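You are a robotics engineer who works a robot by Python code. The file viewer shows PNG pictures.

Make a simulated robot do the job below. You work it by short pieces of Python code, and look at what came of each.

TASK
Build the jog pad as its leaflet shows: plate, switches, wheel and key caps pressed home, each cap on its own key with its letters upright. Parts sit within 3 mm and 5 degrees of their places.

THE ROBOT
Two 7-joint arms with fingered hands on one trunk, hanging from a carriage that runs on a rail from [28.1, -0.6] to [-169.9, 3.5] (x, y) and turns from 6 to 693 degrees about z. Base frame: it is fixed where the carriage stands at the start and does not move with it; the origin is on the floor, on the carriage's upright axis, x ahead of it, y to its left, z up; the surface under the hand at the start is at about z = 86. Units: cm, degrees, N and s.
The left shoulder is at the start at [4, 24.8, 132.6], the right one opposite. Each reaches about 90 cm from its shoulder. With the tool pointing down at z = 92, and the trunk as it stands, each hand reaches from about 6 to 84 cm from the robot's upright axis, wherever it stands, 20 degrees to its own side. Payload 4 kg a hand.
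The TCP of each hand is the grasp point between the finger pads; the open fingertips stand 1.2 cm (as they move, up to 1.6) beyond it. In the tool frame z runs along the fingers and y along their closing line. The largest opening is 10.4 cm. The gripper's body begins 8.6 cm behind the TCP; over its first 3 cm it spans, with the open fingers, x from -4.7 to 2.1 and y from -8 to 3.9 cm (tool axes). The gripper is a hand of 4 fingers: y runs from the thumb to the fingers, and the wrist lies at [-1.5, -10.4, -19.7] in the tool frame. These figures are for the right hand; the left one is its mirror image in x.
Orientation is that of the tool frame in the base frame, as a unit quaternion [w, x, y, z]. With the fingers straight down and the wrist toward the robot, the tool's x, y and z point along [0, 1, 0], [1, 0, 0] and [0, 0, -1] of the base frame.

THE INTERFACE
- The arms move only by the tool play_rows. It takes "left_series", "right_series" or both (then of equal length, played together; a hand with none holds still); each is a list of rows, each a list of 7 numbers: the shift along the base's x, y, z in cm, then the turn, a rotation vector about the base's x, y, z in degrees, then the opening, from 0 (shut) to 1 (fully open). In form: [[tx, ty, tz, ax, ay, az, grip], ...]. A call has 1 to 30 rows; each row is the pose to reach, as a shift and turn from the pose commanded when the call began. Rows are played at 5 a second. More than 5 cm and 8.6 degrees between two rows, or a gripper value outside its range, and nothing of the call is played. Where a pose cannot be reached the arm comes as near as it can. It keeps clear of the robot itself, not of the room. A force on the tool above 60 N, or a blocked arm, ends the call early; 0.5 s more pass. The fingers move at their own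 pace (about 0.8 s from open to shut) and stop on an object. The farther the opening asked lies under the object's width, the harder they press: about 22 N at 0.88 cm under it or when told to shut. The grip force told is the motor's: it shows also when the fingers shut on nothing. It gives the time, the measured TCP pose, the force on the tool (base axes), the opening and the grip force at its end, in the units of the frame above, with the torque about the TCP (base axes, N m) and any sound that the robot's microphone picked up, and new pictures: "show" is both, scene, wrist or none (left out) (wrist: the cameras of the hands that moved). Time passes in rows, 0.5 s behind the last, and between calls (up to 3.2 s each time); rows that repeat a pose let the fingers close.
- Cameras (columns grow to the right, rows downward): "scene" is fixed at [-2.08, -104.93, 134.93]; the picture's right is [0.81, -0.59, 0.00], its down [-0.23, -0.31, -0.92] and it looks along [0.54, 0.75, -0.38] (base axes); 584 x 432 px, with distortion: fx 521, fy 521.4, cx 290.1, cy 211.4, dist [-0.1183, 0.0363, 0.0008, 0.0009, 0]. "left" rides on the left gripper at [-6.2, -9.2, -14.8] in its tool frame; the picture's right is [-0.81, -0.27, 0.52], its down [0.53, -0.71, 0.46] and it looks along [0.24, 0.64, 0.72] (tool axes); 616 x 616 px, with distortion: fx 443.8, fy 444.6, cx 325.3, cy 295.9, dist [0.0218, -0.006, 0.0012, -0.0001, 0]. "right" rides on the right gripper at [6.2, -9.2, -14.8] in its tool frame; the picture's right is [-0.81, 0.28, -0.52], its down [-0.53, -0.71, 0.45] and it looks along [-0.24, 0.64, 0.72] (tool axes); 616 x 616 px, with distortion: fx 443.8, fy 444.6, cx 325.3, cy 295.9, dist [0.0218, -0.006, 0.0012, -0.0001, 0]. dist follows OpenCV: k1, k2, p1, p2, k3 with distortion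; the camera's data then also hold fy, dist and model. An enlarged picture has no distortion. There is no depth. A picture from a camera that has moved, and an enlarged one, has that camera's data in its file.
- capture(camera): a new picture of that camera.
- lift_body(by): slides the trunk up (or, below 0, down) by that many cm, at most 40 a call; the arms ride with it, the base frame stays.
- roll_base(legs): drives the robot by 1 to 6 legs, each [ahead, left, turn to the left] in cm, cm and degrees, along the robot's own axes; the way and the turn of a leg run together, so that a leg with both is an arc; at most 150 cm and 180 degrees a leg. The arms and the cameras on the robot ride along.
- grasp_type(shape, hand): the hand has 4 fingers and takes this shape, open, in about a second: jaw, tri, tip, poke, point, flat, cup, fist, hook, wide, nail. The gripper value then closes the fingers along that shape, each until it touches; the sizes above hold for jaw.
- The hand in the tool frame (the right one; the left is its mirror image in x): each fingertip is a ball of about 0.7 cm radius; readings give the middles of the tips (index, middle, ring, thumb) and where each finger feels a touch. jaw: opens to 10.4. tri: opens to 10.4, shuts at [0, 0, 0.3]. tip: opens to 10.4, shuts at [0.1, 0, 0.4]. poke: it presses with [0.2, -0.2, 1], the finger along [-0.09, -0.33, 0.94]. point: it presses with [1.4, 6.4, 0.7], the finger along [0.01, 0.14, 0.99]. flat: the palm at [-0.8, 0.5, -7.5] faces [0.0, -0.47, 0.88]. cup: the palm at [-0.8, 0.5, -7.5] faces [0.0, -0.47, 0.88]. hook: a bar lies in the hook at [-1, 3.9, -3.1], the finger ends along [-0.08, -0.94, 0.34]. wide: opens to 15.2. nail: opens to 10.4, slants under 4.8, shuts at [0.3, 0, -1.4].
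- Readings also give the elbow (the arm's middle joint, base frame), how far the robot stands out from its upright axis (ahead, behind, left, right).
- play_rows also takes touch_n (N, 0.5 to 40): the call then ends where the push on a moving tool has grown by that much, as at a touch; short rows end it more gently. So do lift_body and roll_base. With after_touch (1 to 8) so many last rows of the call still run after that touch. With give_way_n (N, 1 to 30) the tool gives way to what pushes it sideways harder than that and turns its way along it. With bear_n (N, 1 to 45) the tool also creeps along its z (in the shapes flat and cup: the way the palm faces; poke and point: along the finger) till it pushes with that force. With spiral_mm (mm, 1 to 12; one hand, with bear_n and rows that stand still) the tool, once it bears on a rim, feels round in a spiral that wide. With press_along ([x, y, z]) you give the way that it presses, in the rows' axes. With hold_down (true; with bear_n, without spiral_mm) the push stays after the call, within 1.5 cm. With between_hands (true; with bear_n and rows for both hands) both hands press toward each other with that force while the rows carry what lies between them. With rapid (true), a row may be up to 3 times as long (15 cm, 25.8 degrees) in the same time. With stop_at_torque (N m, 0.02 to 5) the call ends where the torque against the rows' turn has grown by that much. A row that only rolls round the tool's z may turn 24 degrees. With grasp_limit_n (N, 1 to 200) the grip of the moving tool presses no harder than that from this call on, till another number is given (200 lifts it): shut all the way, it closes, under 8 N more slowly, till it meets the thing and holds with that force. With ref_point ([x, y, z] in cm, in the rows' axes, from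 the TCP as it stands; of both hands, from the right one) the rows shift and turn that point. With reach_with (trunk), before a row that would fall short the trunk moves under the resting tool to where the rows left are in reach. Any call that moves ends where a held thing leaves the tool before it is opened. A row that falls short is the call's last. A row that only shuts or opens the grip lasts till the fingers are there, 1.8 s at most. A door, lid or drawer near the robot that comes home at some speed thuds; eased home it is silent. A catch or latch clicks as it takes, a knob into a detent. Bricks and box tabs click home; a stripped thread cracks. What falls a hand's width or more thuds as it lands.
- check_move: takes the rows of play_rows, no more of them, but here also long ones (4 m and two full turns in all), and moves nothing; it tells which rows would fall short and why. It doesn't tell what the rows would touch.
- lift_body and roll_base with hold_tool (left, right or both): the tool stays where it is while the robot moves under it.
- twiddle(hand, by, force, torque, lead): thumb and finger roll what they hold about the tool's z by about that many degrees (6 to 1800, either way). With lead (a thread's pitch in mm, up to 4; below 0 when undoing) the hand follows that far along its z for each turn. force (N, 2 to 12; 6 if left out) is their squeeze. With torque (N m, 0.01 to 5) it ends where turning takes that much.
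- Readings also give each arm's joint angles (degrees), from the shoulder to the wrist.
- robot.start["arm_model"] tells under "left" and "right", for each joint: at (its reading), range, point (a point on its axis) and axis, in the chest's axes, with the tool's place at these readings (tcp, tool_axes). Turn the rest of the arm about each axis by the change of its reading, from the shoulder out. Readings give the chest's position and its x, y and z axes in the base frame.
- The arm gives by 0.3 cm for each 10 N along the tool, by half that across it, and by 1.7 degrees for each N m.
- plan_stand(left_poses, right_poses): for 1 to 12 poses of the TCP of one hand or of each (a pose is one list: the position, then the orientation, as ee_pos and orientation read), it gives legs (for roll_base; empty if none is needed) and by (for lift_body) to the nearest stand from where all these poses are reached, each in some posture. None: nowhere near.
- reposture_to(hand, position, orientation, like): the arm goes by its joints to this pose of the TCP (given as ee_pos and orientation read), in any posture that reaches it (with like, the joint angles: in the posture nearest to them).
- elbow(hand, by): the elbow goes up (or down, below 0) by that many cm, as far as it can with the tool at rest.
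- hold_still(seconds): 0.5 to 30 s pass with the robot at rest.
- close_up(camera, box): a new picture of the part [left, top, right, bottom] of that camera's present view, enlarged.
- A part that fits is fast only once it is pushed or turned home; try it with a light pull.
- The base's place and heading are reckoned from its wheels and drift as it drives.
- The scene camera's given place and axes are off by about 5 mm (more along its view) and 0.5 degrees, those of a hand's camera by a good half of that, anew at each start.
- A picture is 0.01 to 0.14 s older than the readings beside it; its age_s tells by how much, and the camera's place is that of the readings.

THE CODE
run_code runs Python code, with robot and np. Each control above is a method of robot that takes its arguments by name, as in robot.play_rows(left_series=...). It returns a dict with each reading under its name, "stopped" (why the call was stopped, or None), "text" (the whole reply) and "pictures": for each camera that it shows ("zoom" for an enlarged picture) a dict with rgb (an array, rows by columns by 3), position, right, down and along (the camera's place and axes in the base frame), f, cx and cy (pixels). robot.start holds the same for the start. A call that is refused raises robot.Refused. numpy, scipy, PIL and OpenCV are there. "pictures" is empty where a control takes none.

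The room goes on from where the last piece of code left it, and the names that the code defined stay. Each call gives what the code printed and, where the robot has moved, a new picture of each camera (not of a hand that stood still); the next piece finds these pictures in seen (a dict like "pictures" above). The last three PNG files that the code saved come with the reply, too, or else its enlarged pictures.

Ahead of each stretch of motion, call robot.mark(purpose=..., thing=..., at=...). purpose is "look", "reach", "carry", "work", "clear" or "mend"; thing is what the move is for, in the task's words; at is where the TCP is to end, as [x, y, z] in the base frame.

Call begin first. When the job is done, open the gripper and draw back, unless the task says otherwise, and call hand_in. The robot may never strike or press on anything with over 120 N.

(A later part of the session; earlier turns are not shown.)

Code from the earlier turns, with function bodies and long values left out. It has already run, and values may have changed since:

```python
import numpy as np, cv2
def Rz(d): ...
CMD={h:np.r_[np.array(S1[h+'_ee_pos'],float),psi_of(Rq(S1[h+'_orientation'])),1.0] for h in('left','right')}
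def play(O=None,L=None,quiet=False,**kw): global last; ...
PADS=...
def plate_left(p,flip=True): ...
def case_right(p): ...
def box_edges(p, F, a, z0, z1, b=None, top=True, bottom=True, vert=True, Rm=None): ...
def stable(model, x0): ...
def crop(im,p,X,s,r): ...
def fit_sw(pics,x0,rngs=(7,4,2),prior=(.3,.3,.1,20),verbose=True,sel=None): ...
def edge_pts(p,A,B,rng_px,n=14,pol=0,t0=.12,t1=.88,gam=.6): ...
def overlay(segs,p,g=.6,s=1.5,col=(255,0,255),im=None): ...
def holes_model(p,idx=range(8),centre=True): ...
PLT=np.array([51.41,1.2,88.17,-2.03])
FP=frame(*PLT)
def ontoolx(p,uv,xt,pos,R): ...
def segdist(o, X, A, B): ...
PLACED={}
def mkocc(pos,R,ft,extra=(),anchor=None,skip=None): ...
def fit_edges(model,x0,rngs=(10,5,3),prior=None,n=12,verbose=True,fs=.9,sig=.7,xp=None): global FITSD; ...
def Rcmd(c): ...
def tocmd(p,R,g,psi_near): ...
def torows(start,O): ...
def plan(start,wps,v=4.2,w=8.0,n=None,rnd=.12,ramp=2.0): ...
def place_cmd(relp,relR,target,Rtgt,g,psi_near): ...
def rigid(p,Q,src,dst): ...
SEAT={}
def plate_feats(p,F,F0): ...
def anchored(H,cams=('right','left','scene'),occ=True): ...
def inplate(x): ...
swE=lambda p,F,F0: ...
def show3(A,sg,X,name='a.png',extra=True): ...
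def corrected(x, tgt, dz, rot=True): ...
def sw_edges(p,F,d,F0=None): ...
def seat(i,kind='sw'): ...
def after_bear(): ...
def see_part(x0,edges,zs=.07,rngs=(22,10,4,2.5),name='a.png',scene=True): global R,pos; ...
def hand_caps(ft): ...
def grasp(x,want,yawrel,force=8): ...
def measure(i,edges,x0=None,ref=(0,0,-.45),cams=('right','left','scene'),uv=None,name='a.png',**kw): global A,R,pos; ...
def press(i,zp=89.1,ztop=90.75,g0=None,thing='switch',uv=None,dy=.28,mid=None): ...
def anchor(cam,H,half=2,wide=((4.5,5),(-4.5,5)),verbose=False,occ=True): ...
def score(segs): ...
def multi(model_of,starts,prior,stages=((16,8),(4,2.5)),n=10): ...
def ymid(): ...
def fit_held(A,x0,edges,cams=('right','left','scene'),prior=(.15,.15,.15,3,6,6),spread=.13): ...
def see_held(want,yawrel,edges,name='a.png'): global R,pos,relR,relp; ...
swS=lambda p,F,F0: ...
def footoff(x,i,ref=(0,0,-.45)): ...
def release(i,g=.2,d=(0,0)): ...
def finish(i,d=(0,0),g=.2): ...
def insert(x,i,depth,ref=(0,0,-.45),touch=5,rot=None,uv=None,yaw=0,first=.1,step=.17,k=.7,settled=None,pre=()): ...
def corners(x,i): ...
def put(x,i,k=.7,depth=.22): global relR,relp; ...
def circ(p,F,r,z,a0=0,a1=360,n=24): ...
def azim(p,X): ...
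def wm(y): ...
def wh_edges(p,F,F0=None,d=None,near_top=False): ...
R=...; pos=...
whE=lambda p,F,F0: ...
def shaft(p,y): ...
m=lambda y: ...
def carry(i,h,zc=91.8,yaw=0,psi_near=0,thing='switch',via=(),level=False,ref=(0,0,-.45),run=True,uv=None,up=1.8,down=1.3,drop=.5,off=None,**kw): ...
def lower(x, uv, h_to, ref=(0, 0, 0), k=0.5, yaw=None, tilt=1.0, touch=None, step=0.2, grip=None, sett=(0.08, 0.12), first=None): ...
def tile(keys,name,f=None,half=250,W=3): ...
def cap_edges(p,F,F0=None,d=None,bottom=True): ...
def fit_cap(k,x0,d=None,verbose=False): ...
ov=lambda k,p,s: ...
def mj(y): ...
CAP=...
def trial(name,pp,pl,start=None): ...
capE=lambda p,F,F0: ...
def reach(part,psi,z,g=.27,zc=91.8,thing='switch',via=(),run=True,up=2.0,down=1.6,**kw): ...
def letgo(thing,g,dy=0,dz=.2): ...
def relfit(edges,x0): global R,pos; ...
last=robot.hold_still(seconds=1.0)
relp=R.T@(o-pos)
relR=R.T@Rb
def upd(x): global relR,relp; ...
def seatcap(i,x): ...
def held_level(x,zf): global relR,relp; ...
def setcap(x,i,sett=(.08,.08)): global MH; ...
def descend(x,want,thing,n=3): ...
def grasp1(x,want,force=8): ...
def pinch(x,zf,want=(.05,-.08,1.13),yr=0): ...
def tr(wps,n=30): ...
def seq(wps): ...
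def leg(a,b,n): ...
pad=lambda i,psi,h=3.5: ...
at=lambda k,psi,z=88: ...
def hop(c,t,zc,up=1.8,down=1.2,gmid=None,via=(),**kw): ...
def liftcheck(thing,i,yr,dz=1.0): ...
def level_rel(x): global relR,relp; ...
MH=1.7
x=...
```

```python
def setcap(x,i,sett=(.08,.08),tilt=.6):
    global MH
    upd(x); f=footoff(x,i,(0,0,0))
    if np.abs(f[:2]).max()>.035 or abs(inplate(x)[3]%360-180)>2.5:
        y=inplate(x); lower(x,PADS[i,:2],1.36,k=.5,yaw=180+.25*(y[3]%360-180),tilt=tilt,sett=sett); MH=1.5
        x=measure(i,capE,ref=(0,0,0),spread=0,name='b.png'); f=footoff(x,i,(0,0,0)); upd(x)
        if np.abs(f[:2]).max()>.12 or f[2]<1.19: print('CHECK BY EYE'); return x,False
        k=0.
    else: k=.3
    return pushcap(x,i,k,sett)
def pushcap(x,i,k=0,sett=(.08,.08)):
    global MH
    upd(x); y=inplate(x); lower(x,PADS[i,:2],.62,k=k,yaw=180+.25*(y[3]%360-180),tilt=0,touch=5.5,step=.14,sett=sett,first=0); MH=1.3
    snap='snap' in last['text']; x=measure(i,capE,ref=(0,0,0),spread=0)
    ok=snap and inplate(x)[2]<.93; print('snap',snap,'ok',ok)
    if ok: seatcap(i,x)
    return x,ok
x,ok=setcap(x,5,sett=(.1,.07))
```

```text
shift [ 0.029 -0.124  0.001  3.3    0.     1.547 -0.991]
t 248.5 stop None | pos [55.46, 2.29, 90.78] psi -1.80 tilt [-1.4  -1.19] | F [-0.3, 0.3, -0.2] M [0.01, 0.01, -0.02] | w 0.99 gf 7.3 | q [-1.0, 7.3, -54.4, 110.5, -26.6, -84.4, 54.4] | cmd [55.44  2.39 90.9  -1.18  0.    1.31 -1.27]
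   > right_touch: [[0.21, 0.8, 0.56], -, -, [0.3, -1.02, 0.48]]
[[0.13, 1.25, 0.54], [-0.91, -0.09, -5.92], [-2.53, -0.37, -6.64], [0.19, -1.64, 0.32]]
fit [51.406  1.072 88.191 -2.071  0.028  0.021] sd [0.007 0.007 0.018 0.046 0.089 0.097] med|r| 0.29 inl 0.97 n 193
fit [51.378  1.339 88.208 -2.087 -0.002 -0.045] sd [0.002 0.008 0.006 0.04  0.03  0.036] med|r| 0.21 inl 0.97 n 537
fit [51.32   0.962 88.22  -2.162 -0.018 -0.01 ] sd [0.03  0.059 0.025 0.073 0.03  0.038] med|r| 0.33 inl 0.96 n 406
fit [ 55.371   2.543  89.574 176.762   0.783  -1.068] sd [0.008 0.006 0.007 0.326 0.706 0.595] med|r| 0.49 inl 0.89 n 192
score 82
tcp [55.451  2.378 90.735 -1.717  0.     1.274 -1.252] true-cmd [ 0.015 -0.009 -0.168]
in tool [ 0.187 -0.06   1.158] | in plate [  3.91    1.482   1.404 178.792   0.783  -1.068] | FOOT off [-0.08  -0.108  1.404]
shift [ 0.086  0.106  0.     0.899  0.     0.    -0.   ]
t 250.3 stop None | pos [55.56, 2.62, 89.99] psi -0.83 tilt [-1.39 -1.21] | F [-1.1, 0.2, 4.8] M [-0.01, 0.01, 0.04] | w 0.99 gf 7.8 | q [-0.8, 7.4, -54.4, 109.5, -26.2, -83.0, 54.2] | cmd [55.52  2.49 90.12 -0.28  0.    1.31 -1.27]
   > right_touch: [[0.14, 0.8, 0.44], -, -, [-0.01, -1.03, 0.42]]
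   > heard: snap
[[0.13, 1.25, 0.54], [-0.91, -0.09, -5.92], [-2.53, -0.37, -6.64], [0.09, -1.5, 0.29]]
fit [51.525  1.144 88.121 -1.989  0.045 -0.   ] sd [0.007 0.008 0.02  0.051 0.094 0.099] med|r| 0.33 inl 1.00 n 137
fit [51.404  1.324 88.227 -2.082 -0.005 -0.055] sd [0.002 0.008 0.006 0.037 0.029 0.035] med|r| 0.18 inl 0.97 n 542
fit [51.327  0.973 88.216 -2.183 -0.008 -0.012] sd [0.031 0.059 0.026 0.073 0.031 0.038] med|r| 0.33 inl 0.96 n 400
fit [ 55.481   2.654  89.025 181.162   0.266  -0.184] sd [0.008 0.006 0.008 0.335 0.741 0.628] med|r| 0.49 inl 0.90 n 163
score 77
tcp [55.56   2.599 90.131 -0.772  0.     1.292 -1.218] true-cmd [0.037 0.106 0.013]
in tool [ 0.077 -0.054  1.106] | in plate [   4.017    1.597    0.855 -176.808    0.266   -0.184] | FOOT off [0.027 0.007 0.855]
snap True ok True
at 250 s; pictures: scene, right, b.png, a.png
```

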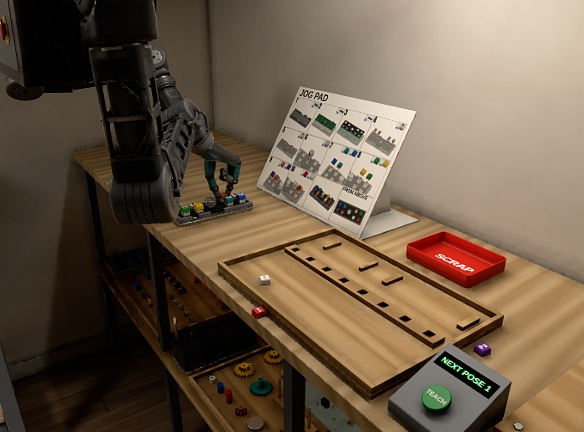

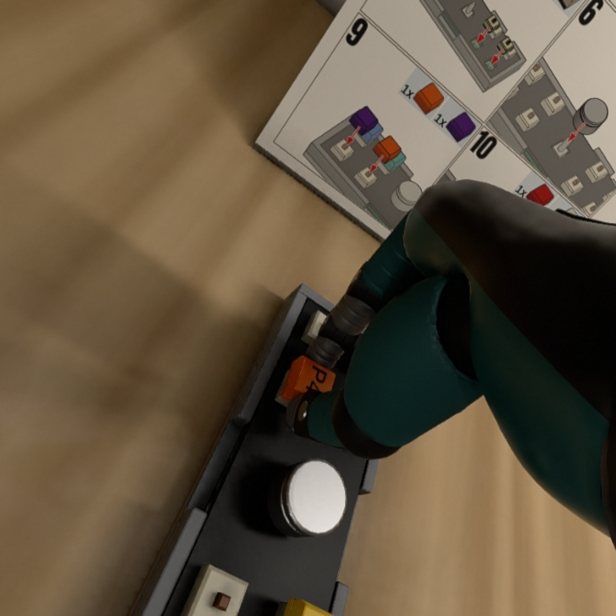

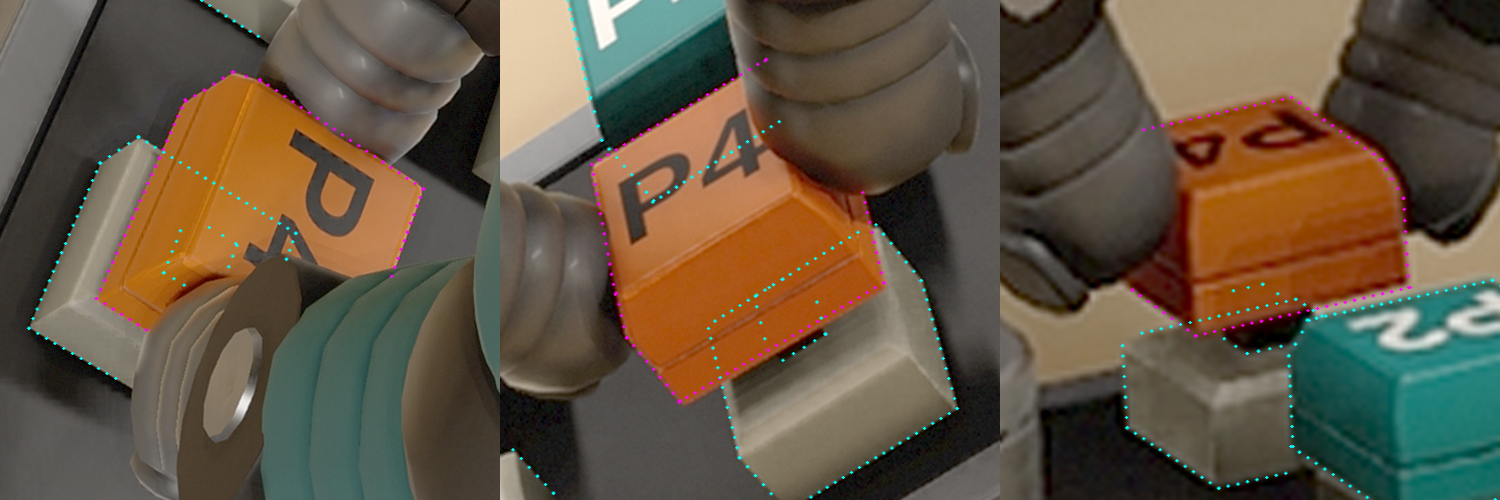

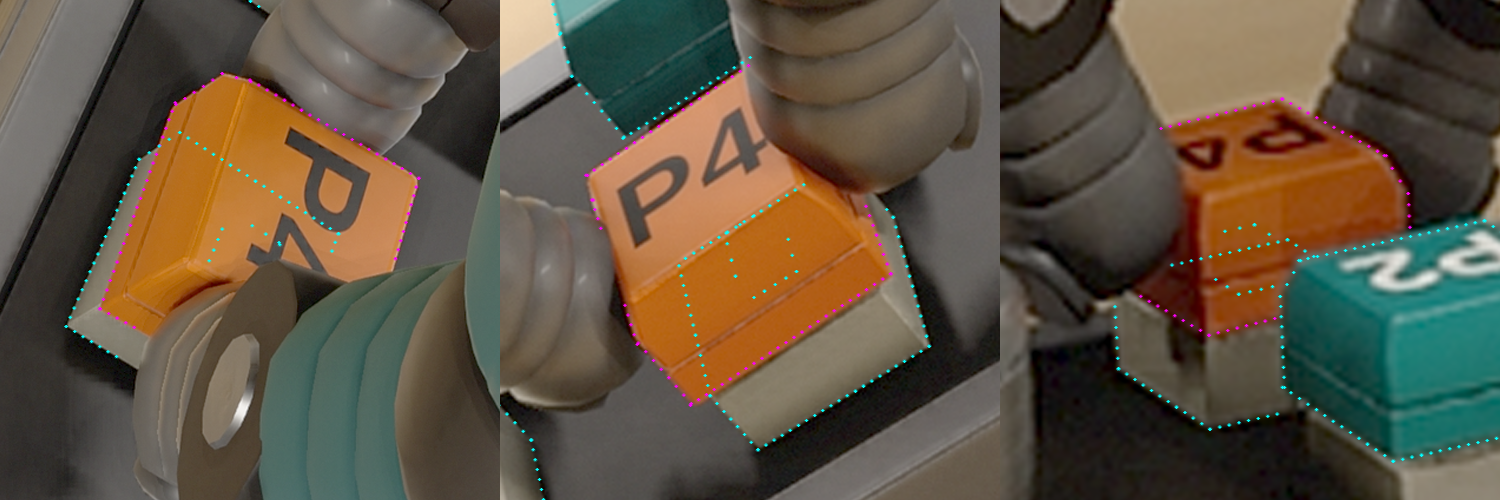

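```python
letgo('orange P4 key cap',.23,dy=-.05,dz=.35)
xr=measure(5,capE,ref=(0,0,0),spread=0,x0=x); seatcap(5,xr)
```

```text
t 251.1 stop None | pos [55.47, 2.44, 90.22] psi -0.82 tilt [-1.22 -1.37] | F [0.3, 1.1, -0.1] M [-0.02, 0.01, 0.0] | w 2.24 gf 0.0 | q [-0.9, 7.5, -54.3, 109.9, -26.1, -83.3, 53.9] | cmd [55.47  2.49 90.47 -0.28  0.23  1.31 -1.27]
[[0.08, 1.86, 0.37], [-0.91, -0.29, -5.6], [-2.47, -0.62, -6.35], [0.03, -2.07, 0.3]]
fit [51.428  1.099 88.157 -2.115  0.013 -0.   ] sd [0.007 0.009 0.021 0.05  0.095 0.098] med|r| 0.25 inl 1.00 n 130
fit [51.405  1.316 88.213 -2.095 -0.03  -0.043] sd [0.002 0.008 0.006 0.036 0.029 0.035] med|r| 0.22 inl 0.96 n 582
fit [51.325  0.966 88.218 -2.19  -0.018 -0.009] sd [0.031 0.059 0.026 0.076 0.031 0.038] med|r| 0.33 inl 0.96 n 399
fit [ 55.457   2.641  89.052 180.929  -0.35   -0.407] sd [0.006 0.005 0.006 0.25  0.635 0.502] med|r| 0.40 inl 0.93 n 224
score 105
tcp [55.496  2.505 90.311 -0.688  0.     1.222 -1.34 ] true-cmd [ 0.023  0.012 -0.157]
in tool [ 0.164 -0.014  1.256] | in plate [   3.993    1.583    0.882 -177.041   -0.35    -0.407] | FOOT off [ 0.003 -0.007  0.882]
at 251 s; pictures: scene, right, a.png
```

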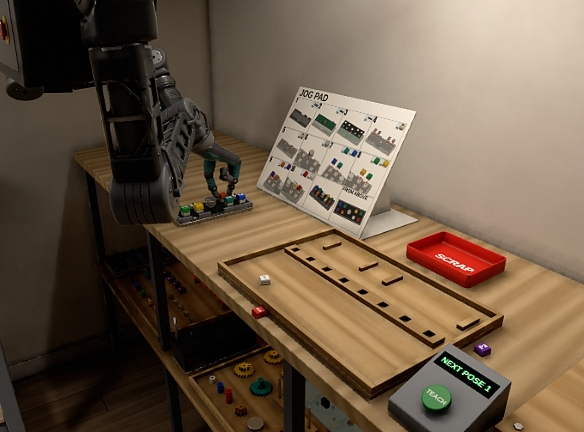

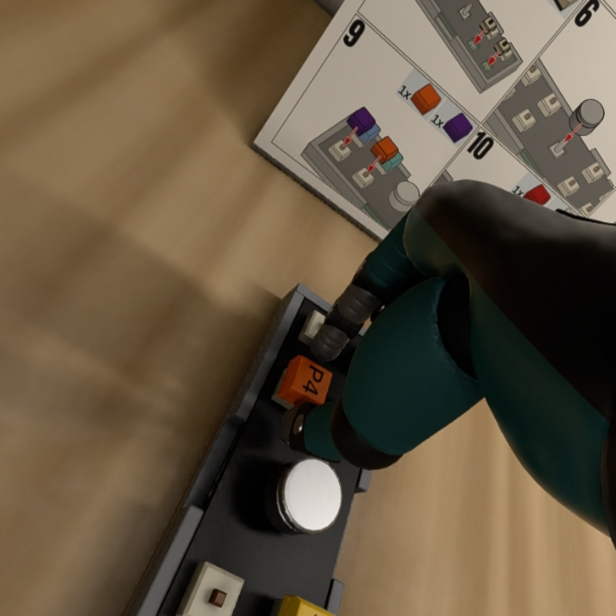

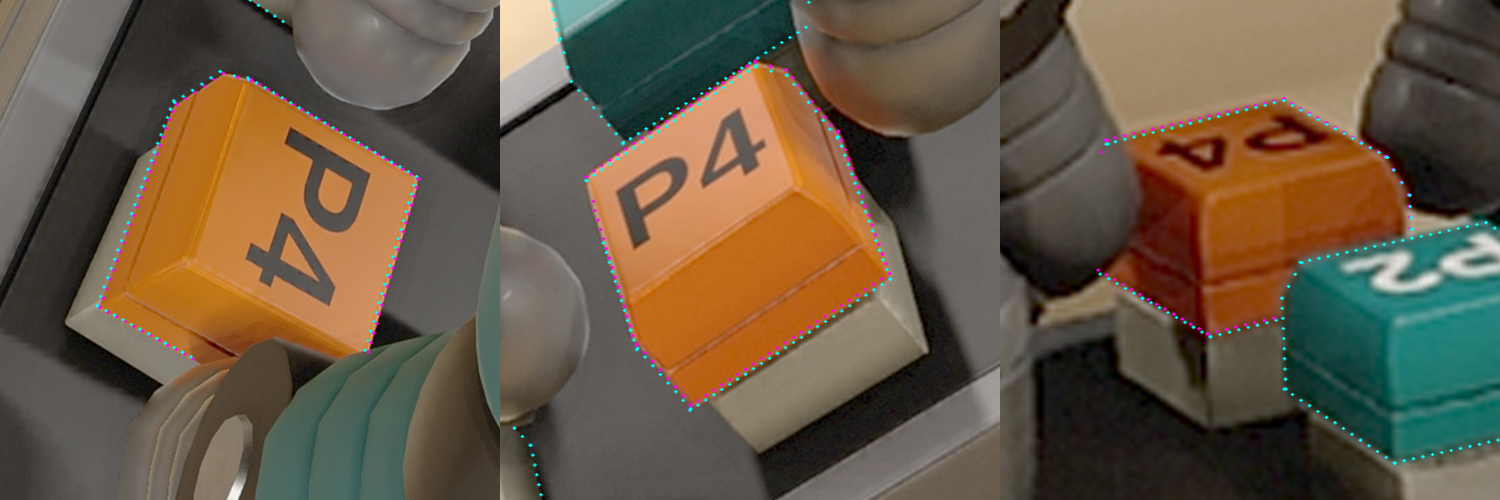

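```python
p=CAP['P3']
ok=reach([p[0]-.08,p[1]-.0],-9.5,86.15+1.38,g=.3,zc=92.3,thing='purple P3 key cap',up=1.6,down=2.6)
if ok: print(last['right_elbow']); x=see_part([*p[:2],86.16,p[3]],capE,zs=.03)
```

```text
t 255.9 stop None | pos [58.23, -71.08, 87.39] psi -9.98 tilt [-0.15  0.18] | F [-1.0, 0.0, 0.3] M [0.03, 0.01, 0.02] | w 3.0 gf 0.0 | q [-24.1, 62.0, 8.7, 67.6, 90.9, -30.7, -30.3] | cmd [ 58.21 -71.2   87.53  -9.5    0.3    0.     0.  ]
[[-0.05, 2.35, 0.36], [-0.92, -0.37, -4.62], [-2.49, -0.69, -5.62], [-0.04, -2.26, 0.31]]
[20.91, -53.91, 122.99]
fit [ 58.148 -71.141  86.184  -9.931] sd [0.013 0.011 0.023 0.286] med|r| 0.48 inl 0.94 n 67
in tool [-0.053 -0.049  1.216] yaw rel -0.003610955224701229 tcp [ 58.209 -71.101  87.4  ] cmd [ 58.21  -71.196  87.53   -9.5  ]
at 256 s; pictures: scene, right, a.png
```

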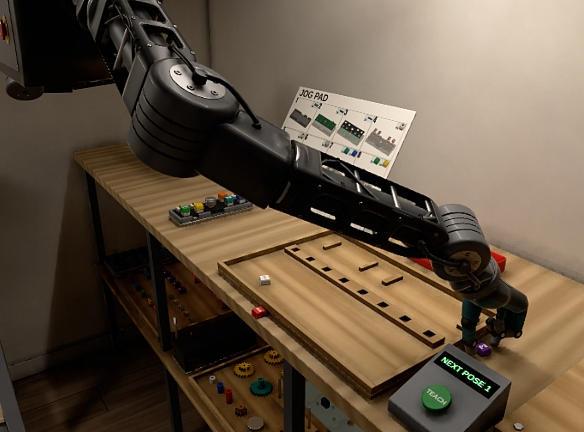

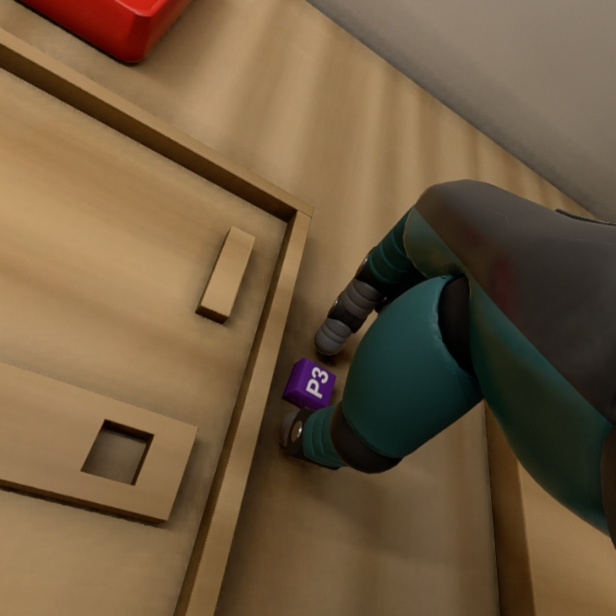

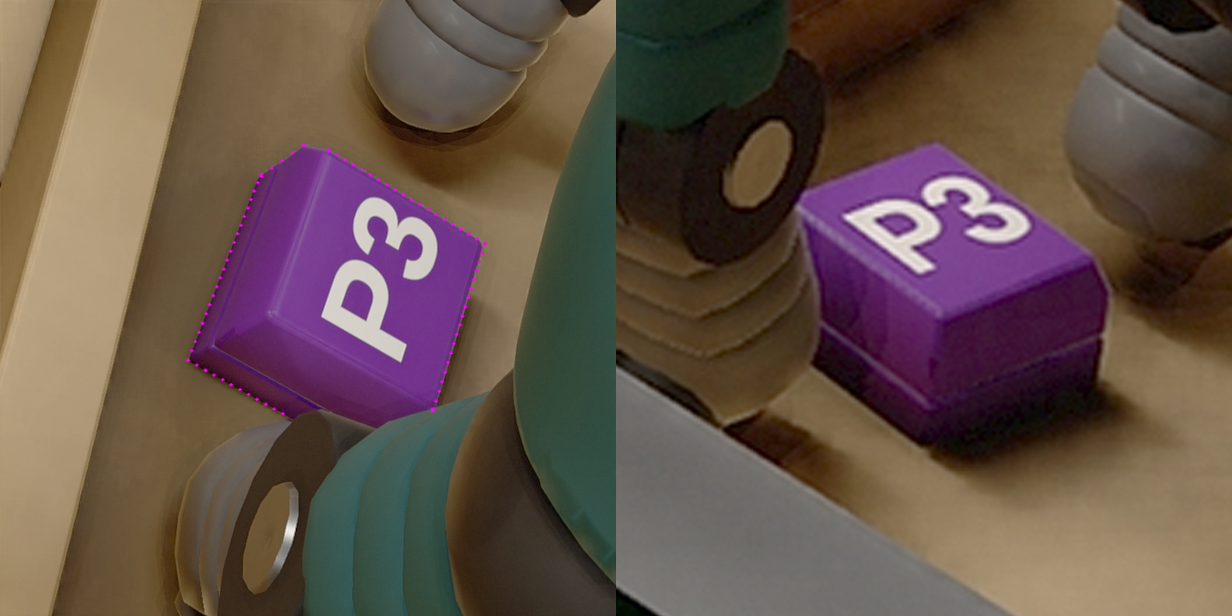

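```python
x=pinch(x,86.16,want=(.04,-.08,1.15),yr=0)
kwc=dict(zc=92.4,yaw=180,psi_near=178,thing='purple P3 key cap',ref=(0,0,0),level=True,drop=.8,up=2.8,off=np.array([.04,.14,-.1]))
relp[2]+=.04
print(carry(4,1.68,run=False,**kwc))
```

```text
correction [ 0.014 -0.097 -0.066 -0.004]
t 257.6 stop None | pos [58.25, -71.15, 87.33] psi -9.98 tilt [-0.15  0.18] | F [0.2, -0.6, 0.0] M [-0.03, -0.02, -0.01] | w 1.33 gf 8.1 | q [-23.6, 61.8, 8.5, 67.1, 91.0, -30.9, -30.9] | cmd [ 58.22 -71.29  87.46  -9.5    0.     0.     0.  ]
   > right_touch: [[0.09, 0.96, 0.52], -, -, [0.01, -0.78, 0.47]]
[[0.09, 1.53, 0.49], [-0.82, -0.38, -5.23], [-2.6, -0.76, -5.94], [-0.02, -1.29, 0.3]]
fit [ 58.402 -71.047  86.239  -8.502   1.529   1.48 ] sd [0.029 0.019 0.042 0.391 1.156 0.899] med|r| 0.30 inl 0.93 n 57
score 33
held in tool [0.13  0.079 1.121] yaw rel 1.3670620320852152 tilt [1.529 1.48 ]
fit [ 58.45  -71.086  86.181  -8.706] sd [0.016 0.012 0.026 0.337] med|r| 0.56 inl 0.91 n 57
in tool [0.099 0.133 1.178] yaw rel 1.162863937273329 tcp [ 58.305 -71.164  87.359] cmd [ 58.225 -71.293  87.464  -9.504]
[[ 58.225 -71.235  88.51   -9.356   0.      0.      0.   ]
 [ 58.236 -70.063  91.352  -6.398   0.      0.003   0.002]
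 [ 58.267 -66.909  92.394   1.567   0.      0.012   0.006]
 [ 58.297 -63.749  92.4     9.549   0.      0.021   0.01 ]
 [ 58.328 -60.588  92.4    17.531   0.      0.029   0.014]
 [ 58.358 -57.427  92.4    25.514   0.      0.038   0.018]
 [ 58.389 -54.266  92.4    33.496   0.      0.046   0.022]
 [ 58.419 -51.105  92.4    41.479   0.      0.055   0.026]
 [ 58.45  -47.944  92.4    49.461   0.      0.063   0.031]
 [ 58.48  -44.784  92.4    57.443   0.      0.072   0.035]
 [ 58.51  -41.623  92.4    65.426   0.      0.081   0.039]
 [ 58.541 -38.462  92.4    73.408   0.      0.089   0.043]
 [ 58.571 -35.301  92.4    81.391   0.      0.098   0.047]
 [ 58.602 -32.14   92.4    89.373   0.      0.106   0.051]
 [ 58.632 -28.979  92.4    97.355   0.      0.115   0.056]
 [ 58.663 -25.818  92.4   105.338   0.      0.124   0.06 ]
 [ 58.693 -22.658  92.4   113.32    0.      0.132   0.064]
 [ 58.724 -19.497  92.4   121.302   0.      0.141   0.068]
 [ 58.754 -16.336  92.4   129.285   0.      0.149   0.072]
 [ 58.785 -13.175  92.4   137.267   0.      0.158   0.076]
 [ 58.815 -10.014  92.4   145.25    0.      0.167   0.08 ]
 [ 58.846  -6.853  92.4   153.232   0.      0.175   0.085]
 [ 58.876  -3.693  92.4   161.214   0.      0.184   0.089]
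 [ 58.907  -0.532  92.399 169.197   0.      0.192   0.093]
 [ 58.929   1.839  92.042 175.183   0.      0.199   0.096]
 [ 58.934   2.321  91.439 176.401   0.      0.2     0.097]
 [ 58.936   2.482  91.238 176.807   0.      0.2     0.097]]
True
at 258 s; pictures: scene, right, b.png, a.png
```

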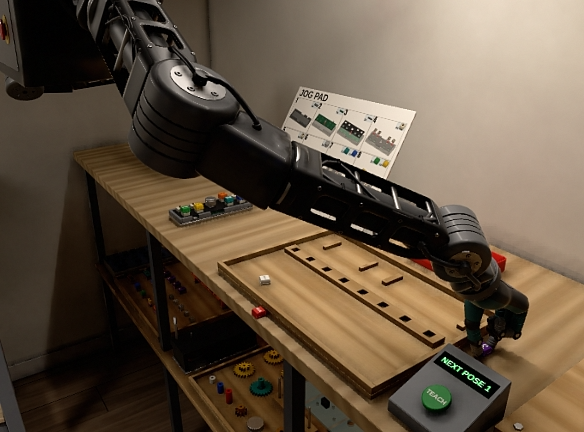

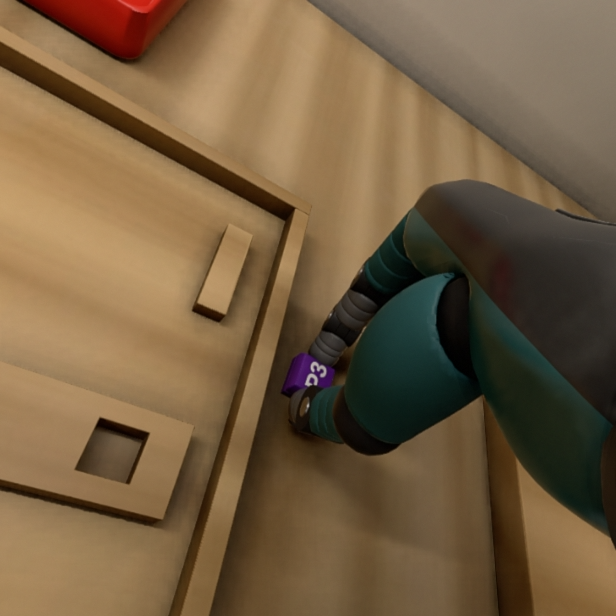

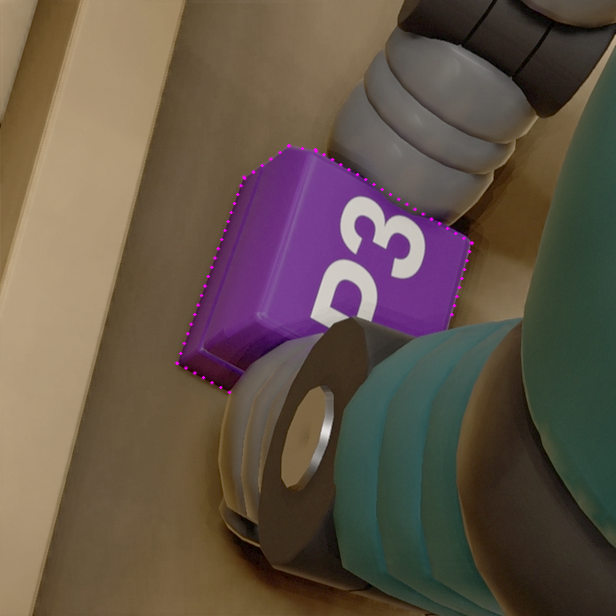

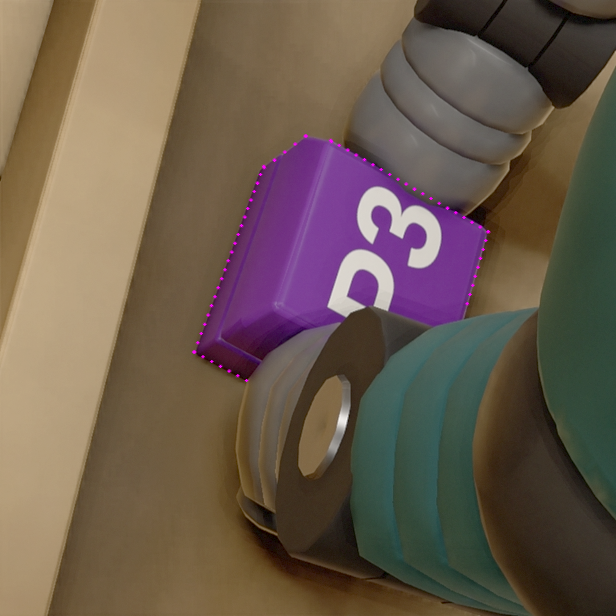

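```python
MH=1.7
if carry(4,1.68,**kwc):
    print(last['right_elbow']); x=measure(4,capE,ref=(0,0,0))
```

```text
t 263.4 stop None | pos [58.98, 2.62, 91.08] psi 176.44 tilt [ 0.23 -0.41] | F [0.4, -0.5, -0.3] M [0.02, -0.01, 0.0] | w 1.29 gf 8.9 | q [49.9, 4.5, -75.4, 66.2, 81.9, -100.0, -116.5] | cmd [ 58.94   2.48  91.24 176.81   0.     0.2    0.1 ]
   > right_touch: [[-0.02, 1.08, 0.49], -, -, [0.08, -0.75, 0.55]]
[[0.01, 1.4, 0.41], [-0.79, -0.24, -5.92], [-2.64, -0.37, -6.63], [0.15, -1.29, 0.25]]
[49.8, -25.01, 117.24]
fit [51.478  1.186 88.244 -2.085 -0.252 -0.172] sd [0.009 0.003 0.01  0.013 0.036 0.056] med|r| 0.44 inl 0.97 n 670
fit [51.387  1.27  88.2   -2.099  0.015 -0.041] sd [0.002 0.008 0.006 0.037 0.029 0.036] med|r| 0.32 inl 0.96 n 580
fit [51.318  0.963 88.215 -2.134 -0.006 -0.016] sd [0.029 0.057 0.025 0.072 0.032 0.039] med|r| 0.35 inl 0.96 n 413
fit [ 58.934   2.49   89.8   175.704   1.613   0.344] sd [0.007 0.005 0.005 0.292 0.708 0.516] med|r| 0.34 inl 0.91 n 158
score 72
tcp [ 59.019   2.633  91.016 176.552   0.      0.007   0.176] true-cmd [ 0.084  0.152 -0.222]
in tool [0.144 0.077 1.216] | in plate [  7.473   1.556   1.63  177.734   1.613   0.344] | FOOT off [ 0.093 -0.034  1.63 ]
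at 263 s; pictures: scene, right, a.png
```

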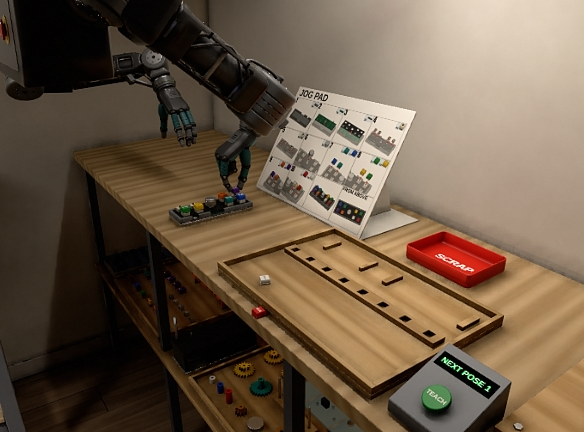

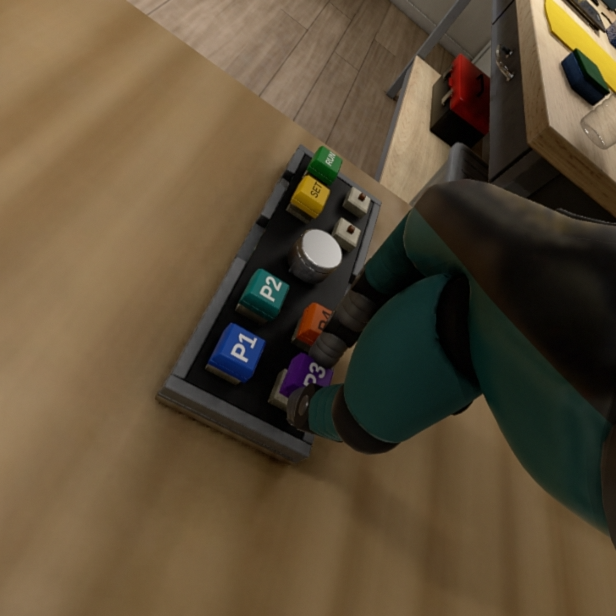

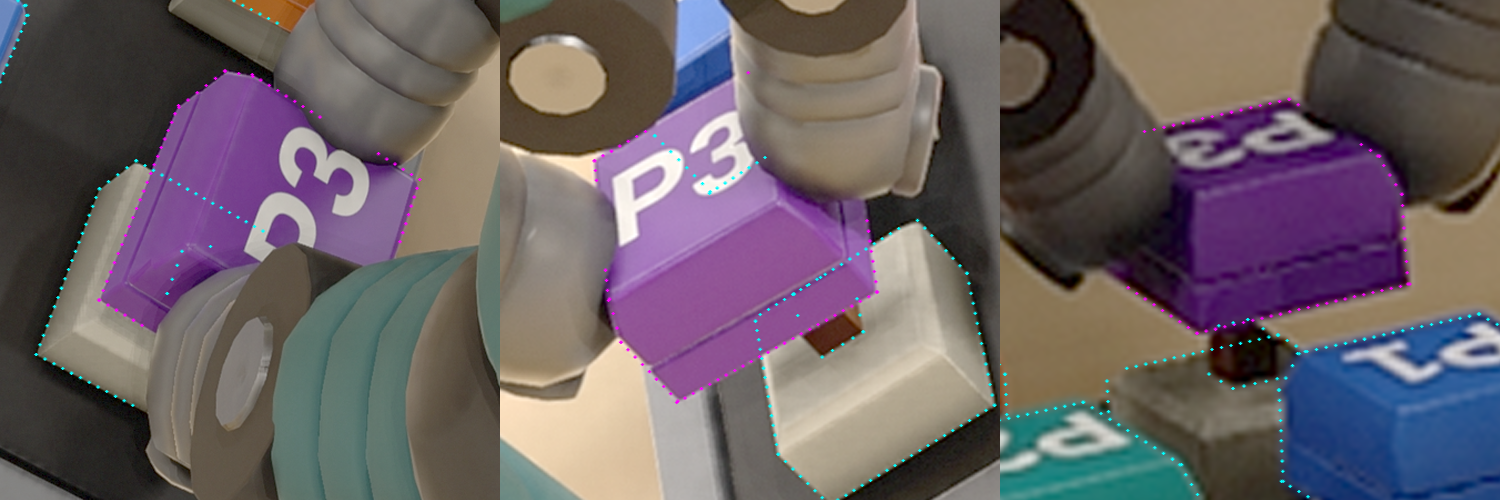

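```python
x,ok=setcap(x,4,sett=(.08,.1))
```

```text
shift [-0.074  0.06  -0.001  1.706  0.    -0.964 -0.225]
t 264.1 stop None | pos [59.0, 2.79, 90.86] psi 177.90 tilt [-0.56  0.42] | F [-0.2, -0.5, -0.2] M [0.0, -0.01, 0.01] | w 1.28 gf 7.7 | q [49.8, 3.9, -75.4, 64.9, 82.2, -100.6, -118.7] | cmd [ 58.86   2.54  90.97 178.51   0.    -0.76  -0.13]
   > right_touch: [[-0.06, 1.05, 0.56], -, -, [0.07, -0.77, 0.48]]
[[0.01, 1.4, 0.41], [-0.79, -0.24, -5.92], [-2.64, -0.37, -6.63], [0.15, -1.29, 0.25]]
fit [51.497  1.261 88.211 -2.144 -0.289 -0.091] sd [0.01  0.003 0.01  0.013 0.036 0.058] med|r| 0.37 inl 0.98 n 657
fit [51.408  1.301 88.218 -2.127 -0.002 -0.034] sd [0.002 0.009 0.006 0.037 0.029 0.036] med|r| 0.31 inl 0.96 n 574
fit [51.318  0.964 88.215 -2.131 -0.007 -0.016] sd [0.029 0.057 0.025 0.072 0.032 0.039] med|r| 0.35 inl 0.96 n 414
fit [ 58.807   2.526  89.562 177.522  -0.05    1.461] sd [0.007 0.005 0.005 0.297 0.691 0.545] med|r| 0.52 inl 0.92 n 164
score 73
tcp [ 58.899   2.667  90.766 178.014   0.     -0.86   -0.439] true-cmd [ 0.037  0.126 -0.2  ]
in tool [0.154 0.069 1.204] | in plate [  7.345   1.587   1.392 179.552  -0.05    1.461] | FOOT off [-0.035 -0.003  1.392]
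shift [0.034 0.002 0.    0.336 0.    0.    0.   ]
t 265.7 stop None | pos [59.0, 2.63, 90.27] psi 178.38 tilt [-0.72  0.42] | F [-0.1, 1.0, 3.8] M [-0.01, -0.01, -0.02] | w 1.23 gf 7.8 | q [49.6, 3.5, -75.7, 63.8, 81.8, -100.3, -119.8] | cmd [ 58.9    2.54  90.19 178.85   0.    -0.76  -0.13]
   > right_touch: [[-0.07, 1.02, 0.5], -, -, [-0.03, -0.78, 0.53]]
   > heard: snap
[[0.01, 1.4, 0.41], [-0.79, -0.24, -5.92], [-2.64, -0.37, -6.63], [-0.01, -1.31, 0.25]]
fit [51.553  1.112 88.232 -2.182 -0.167 -0.163] sd [0.01  0.003 0.01  0.013 0.035 0.056] med|r| 0.41 inl 0.97 n 689
fit [51.378  1.291 88.211 -2.073  0.02  -0.037] sd [0.002 0.009 0.006 0.038 0.029 0.036] med|r| 0.29 inl 0.94 n 554
fit [51.324  0.971 88.212 -2.16   0.005 -0.016] sd [0.029 0.057 0.025 0.073 0.032 0.039] med|r| 0.34 inl 0.96 n 412
fit [ 58.871   2.45   88.982 175.87   -0.154   4.557] sd [0.009 0.007 0.006 0.387 0.918 0.675] med|r| 0.79 inl 0.75 n 151
score 51
tcp [ 58.945   2.626  90.199 178.54    0.     -0.82   -0.512] true-cmd [0.049 0.081 0.004]
in tool [0.189 0.052 1.216] | in plate [  7.412   1.513   0.812 177.9    -0.154   4.557] | FOOT off [ 0.032 -0.077  0.812]
snap True ok True
at 266 s; pictures: scene, right, b.png, a.png
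```

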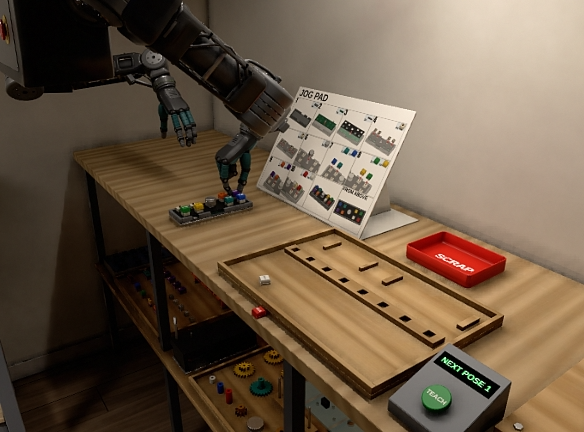

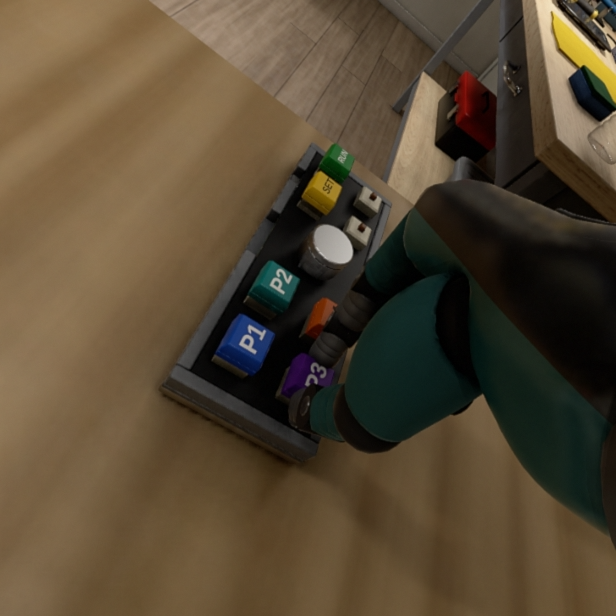

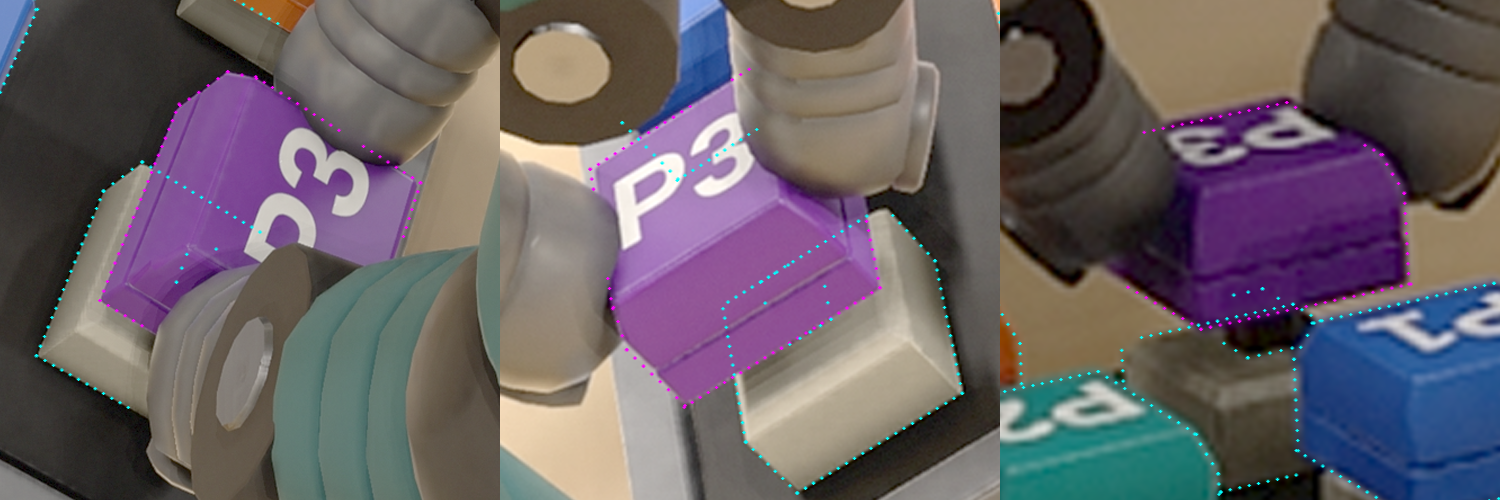

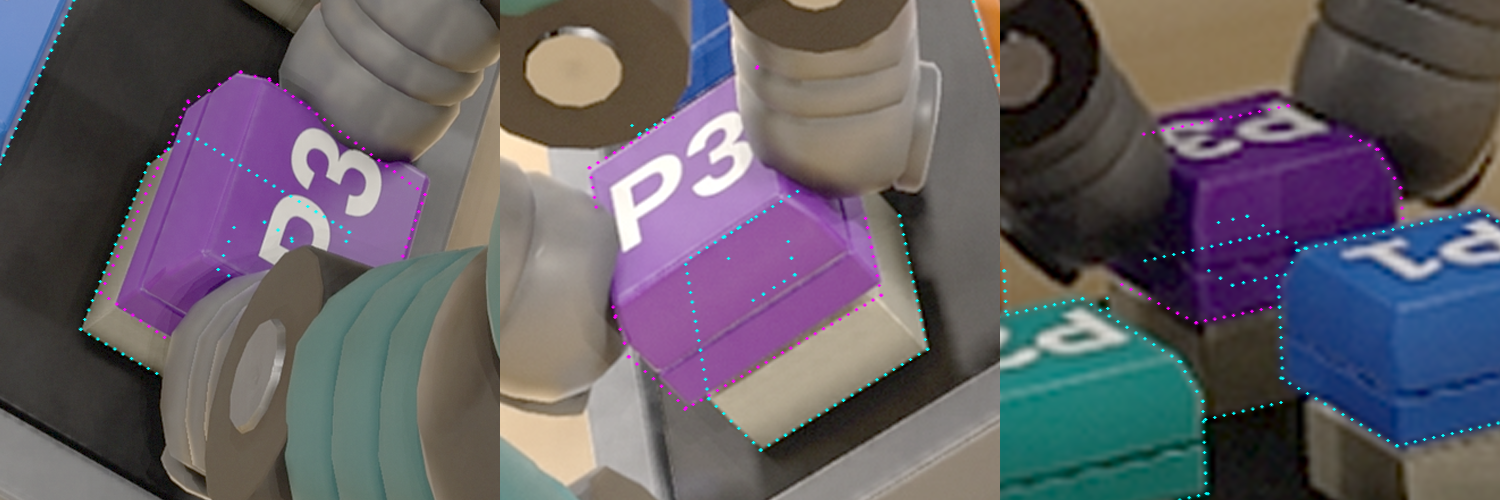

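```python
letgo('purple P3 key cap',.22,dy=-.03,dz=.35)
SEAT[4]=('sw',np.array([PADS[4,0],PADS[4,1],0.02,0,0,0])); PLACED[4]=(PADS[4,0],PADS[4,1],.8,.85)
xr=measure(4,capE,ref=(0,0,0),spread=0,x0=np.r_[FP(*PADS[4,:2],.87),PLT[3]+180,0,0]); seatcap(4,xr)
c=CMD['right'].copy(); s0=np.r_[c[:2],92.2,c[3]]
print('178s',seq([s0]+leg(s0,at('HOME',67,92),5)+[at('HOME',67,88.2)]+leg(at('HOME',67,92),pad(6,178),5)+[pad(6,178,2)]+leg(pad(6,178),at('STOP',86.6,92),5)+[at('STOP',86.6,87.3)]+leg(at('STOP',86.6,92),pad(7,178),5)+[pad(7,178,2)]))
print('HOME 157',seq([s0]+leg(s0,at('HOME',157,92),5)+[at('HOME',157,88.2)]+leg(at('HOME',157,92),pad(6,268),5)+[pad(6,268,2)]))
```

```text
t 266.6 stop None | pos [59.04, 2.55, 90.4] psi 178.38 tilt [-0.72  0.42] | F [0.1, 0.5, 0.6] M [-0.02, -0.01, 0.01] | w 2.03 gf 0.1 | q [49.7, 3.5, -75.7, 63.8, 81.8, -100.5, -119.8] | cmd [ 58.93   2.54  90.54 178.85   0.22  -0.76  -0.13]
[[0.08, 1.89, 0.46], [-0.79, -0.24, -5.92], [-2.64, -0.37, -6.63], [-0.03, -1.66, 0.29]]
fit [51.471  1.142 88.234 -2.11  -0.21  -0.073] sd [0.01  0.003 0.01  0.013 0.035 0.058] med|r| 0.41 inl 0.97 n 678
fit [51.407  1.308 88.208 -2.096 -0.014 -0.047] sd [0.002 0.009 0.007 0.039 0.029 0.036] med|r| 0.26 inl 0.94 n 475
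fit [51.317  0.958 88.218 -2.144 -0.009 -0.015] sd [0.029 0.057 0.025 0.073 0.032 0.039] med|r| 0.35 inl 0.95 n 412
fit [ 58.849   2.531  89.043 179.251   0.499   0.115] sd [0.006 0.005 0.004 0.255 0.669 0.466] med|r| 0.47 inl 0.91 n 207
score 88
tcp [ 59.004   2.575  90.293 178.508   0.     -0.875  -0.45 ] true-cmd [ 0.078  0.032 -0.252]
in tool [0.058 0.134 1.252] | in plate [   7.388    1.594    0.873 -178.719    0.499    0.115] | FOOT off [0.008 0.004 0.873]
178s ok
HOME 157 ok
at 267 s; pictures: scene, right, a.png
```

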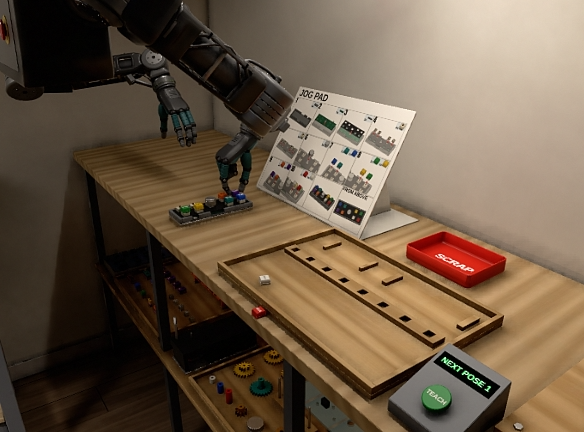

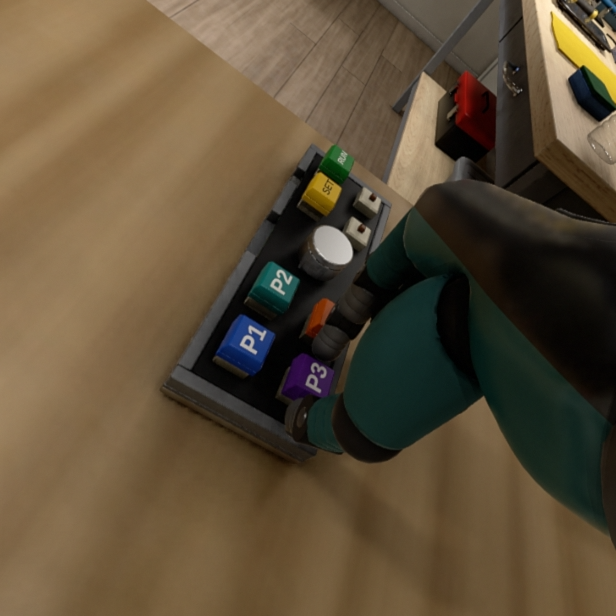

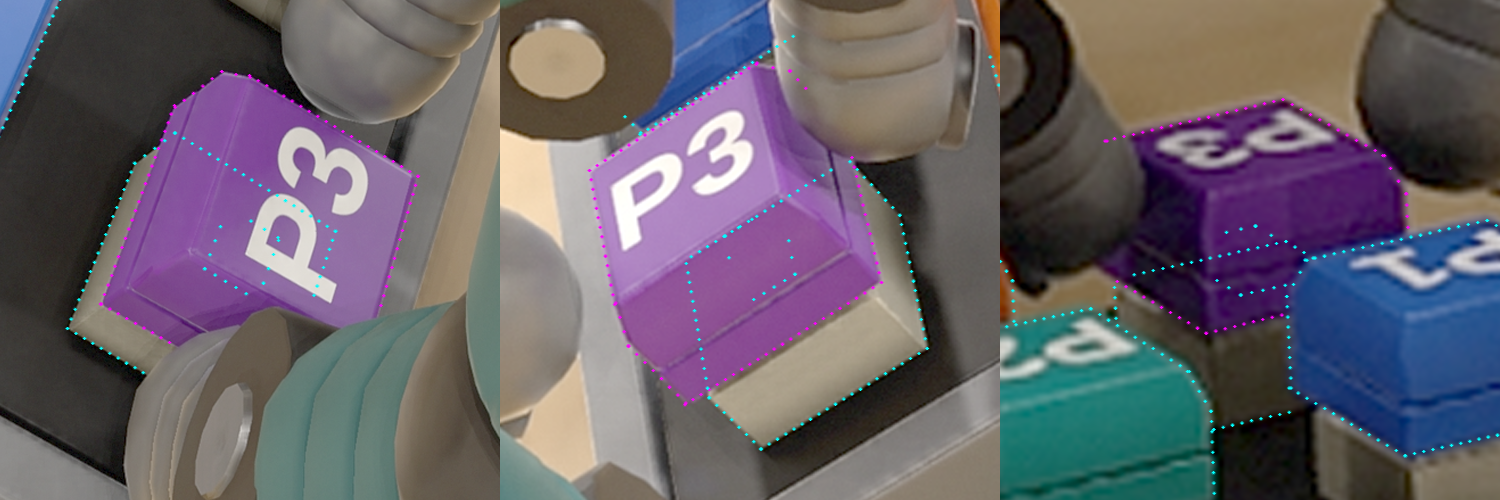

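```python
p=CAP['HOME']
ok=reach([p[0]-.05,p[1]-.03],67,87.05+1.38,g=.3,zc=92.3,thing='white HOME key cap',up=1.6,down=2.0)
if ok: print(last['right_elbow']); x=see_part([*p[:2],87.06,p[3]],capE,zs=.03)
```

```text
t 270.7 stop None | pos [42.89, -35.7, 88.19] psi 66.57 tilt [ 0.09 -0.14] | F [-0.1, 0.5, 0.7] M [0.0, 0.04, 0.01] | w 3.02 gf 0.0 | q [4.2, 94.8, -67.2, 119.6, 139.4, -11.7, -104.3] | cmd [ 42.79 -35.62  88.43  67.     0.3    0.     0.  ]
[[0.04, 2.28, 0.37], [-0.92, -0.38, -4.75], [-2.53, -0.68, -5.6], [-0.07, -2.33, 0.27]]
[25.31, -57.87, 137.72]
fit [ 42.745 -35.732  87.125  67.88 ] sd [0.013 0.009 0.021 0.221] med|r| 0.83 inl 0.94 n 81
in tool [ 0.115 -0.036  1.103] yaw rel 1.2582315138500917 tcp [ 42.864 -35.742  88.228] cmd [ 42.785 -35.617  88.43   67.   ]
at 271 s; pictures: scene, right, a.png
```

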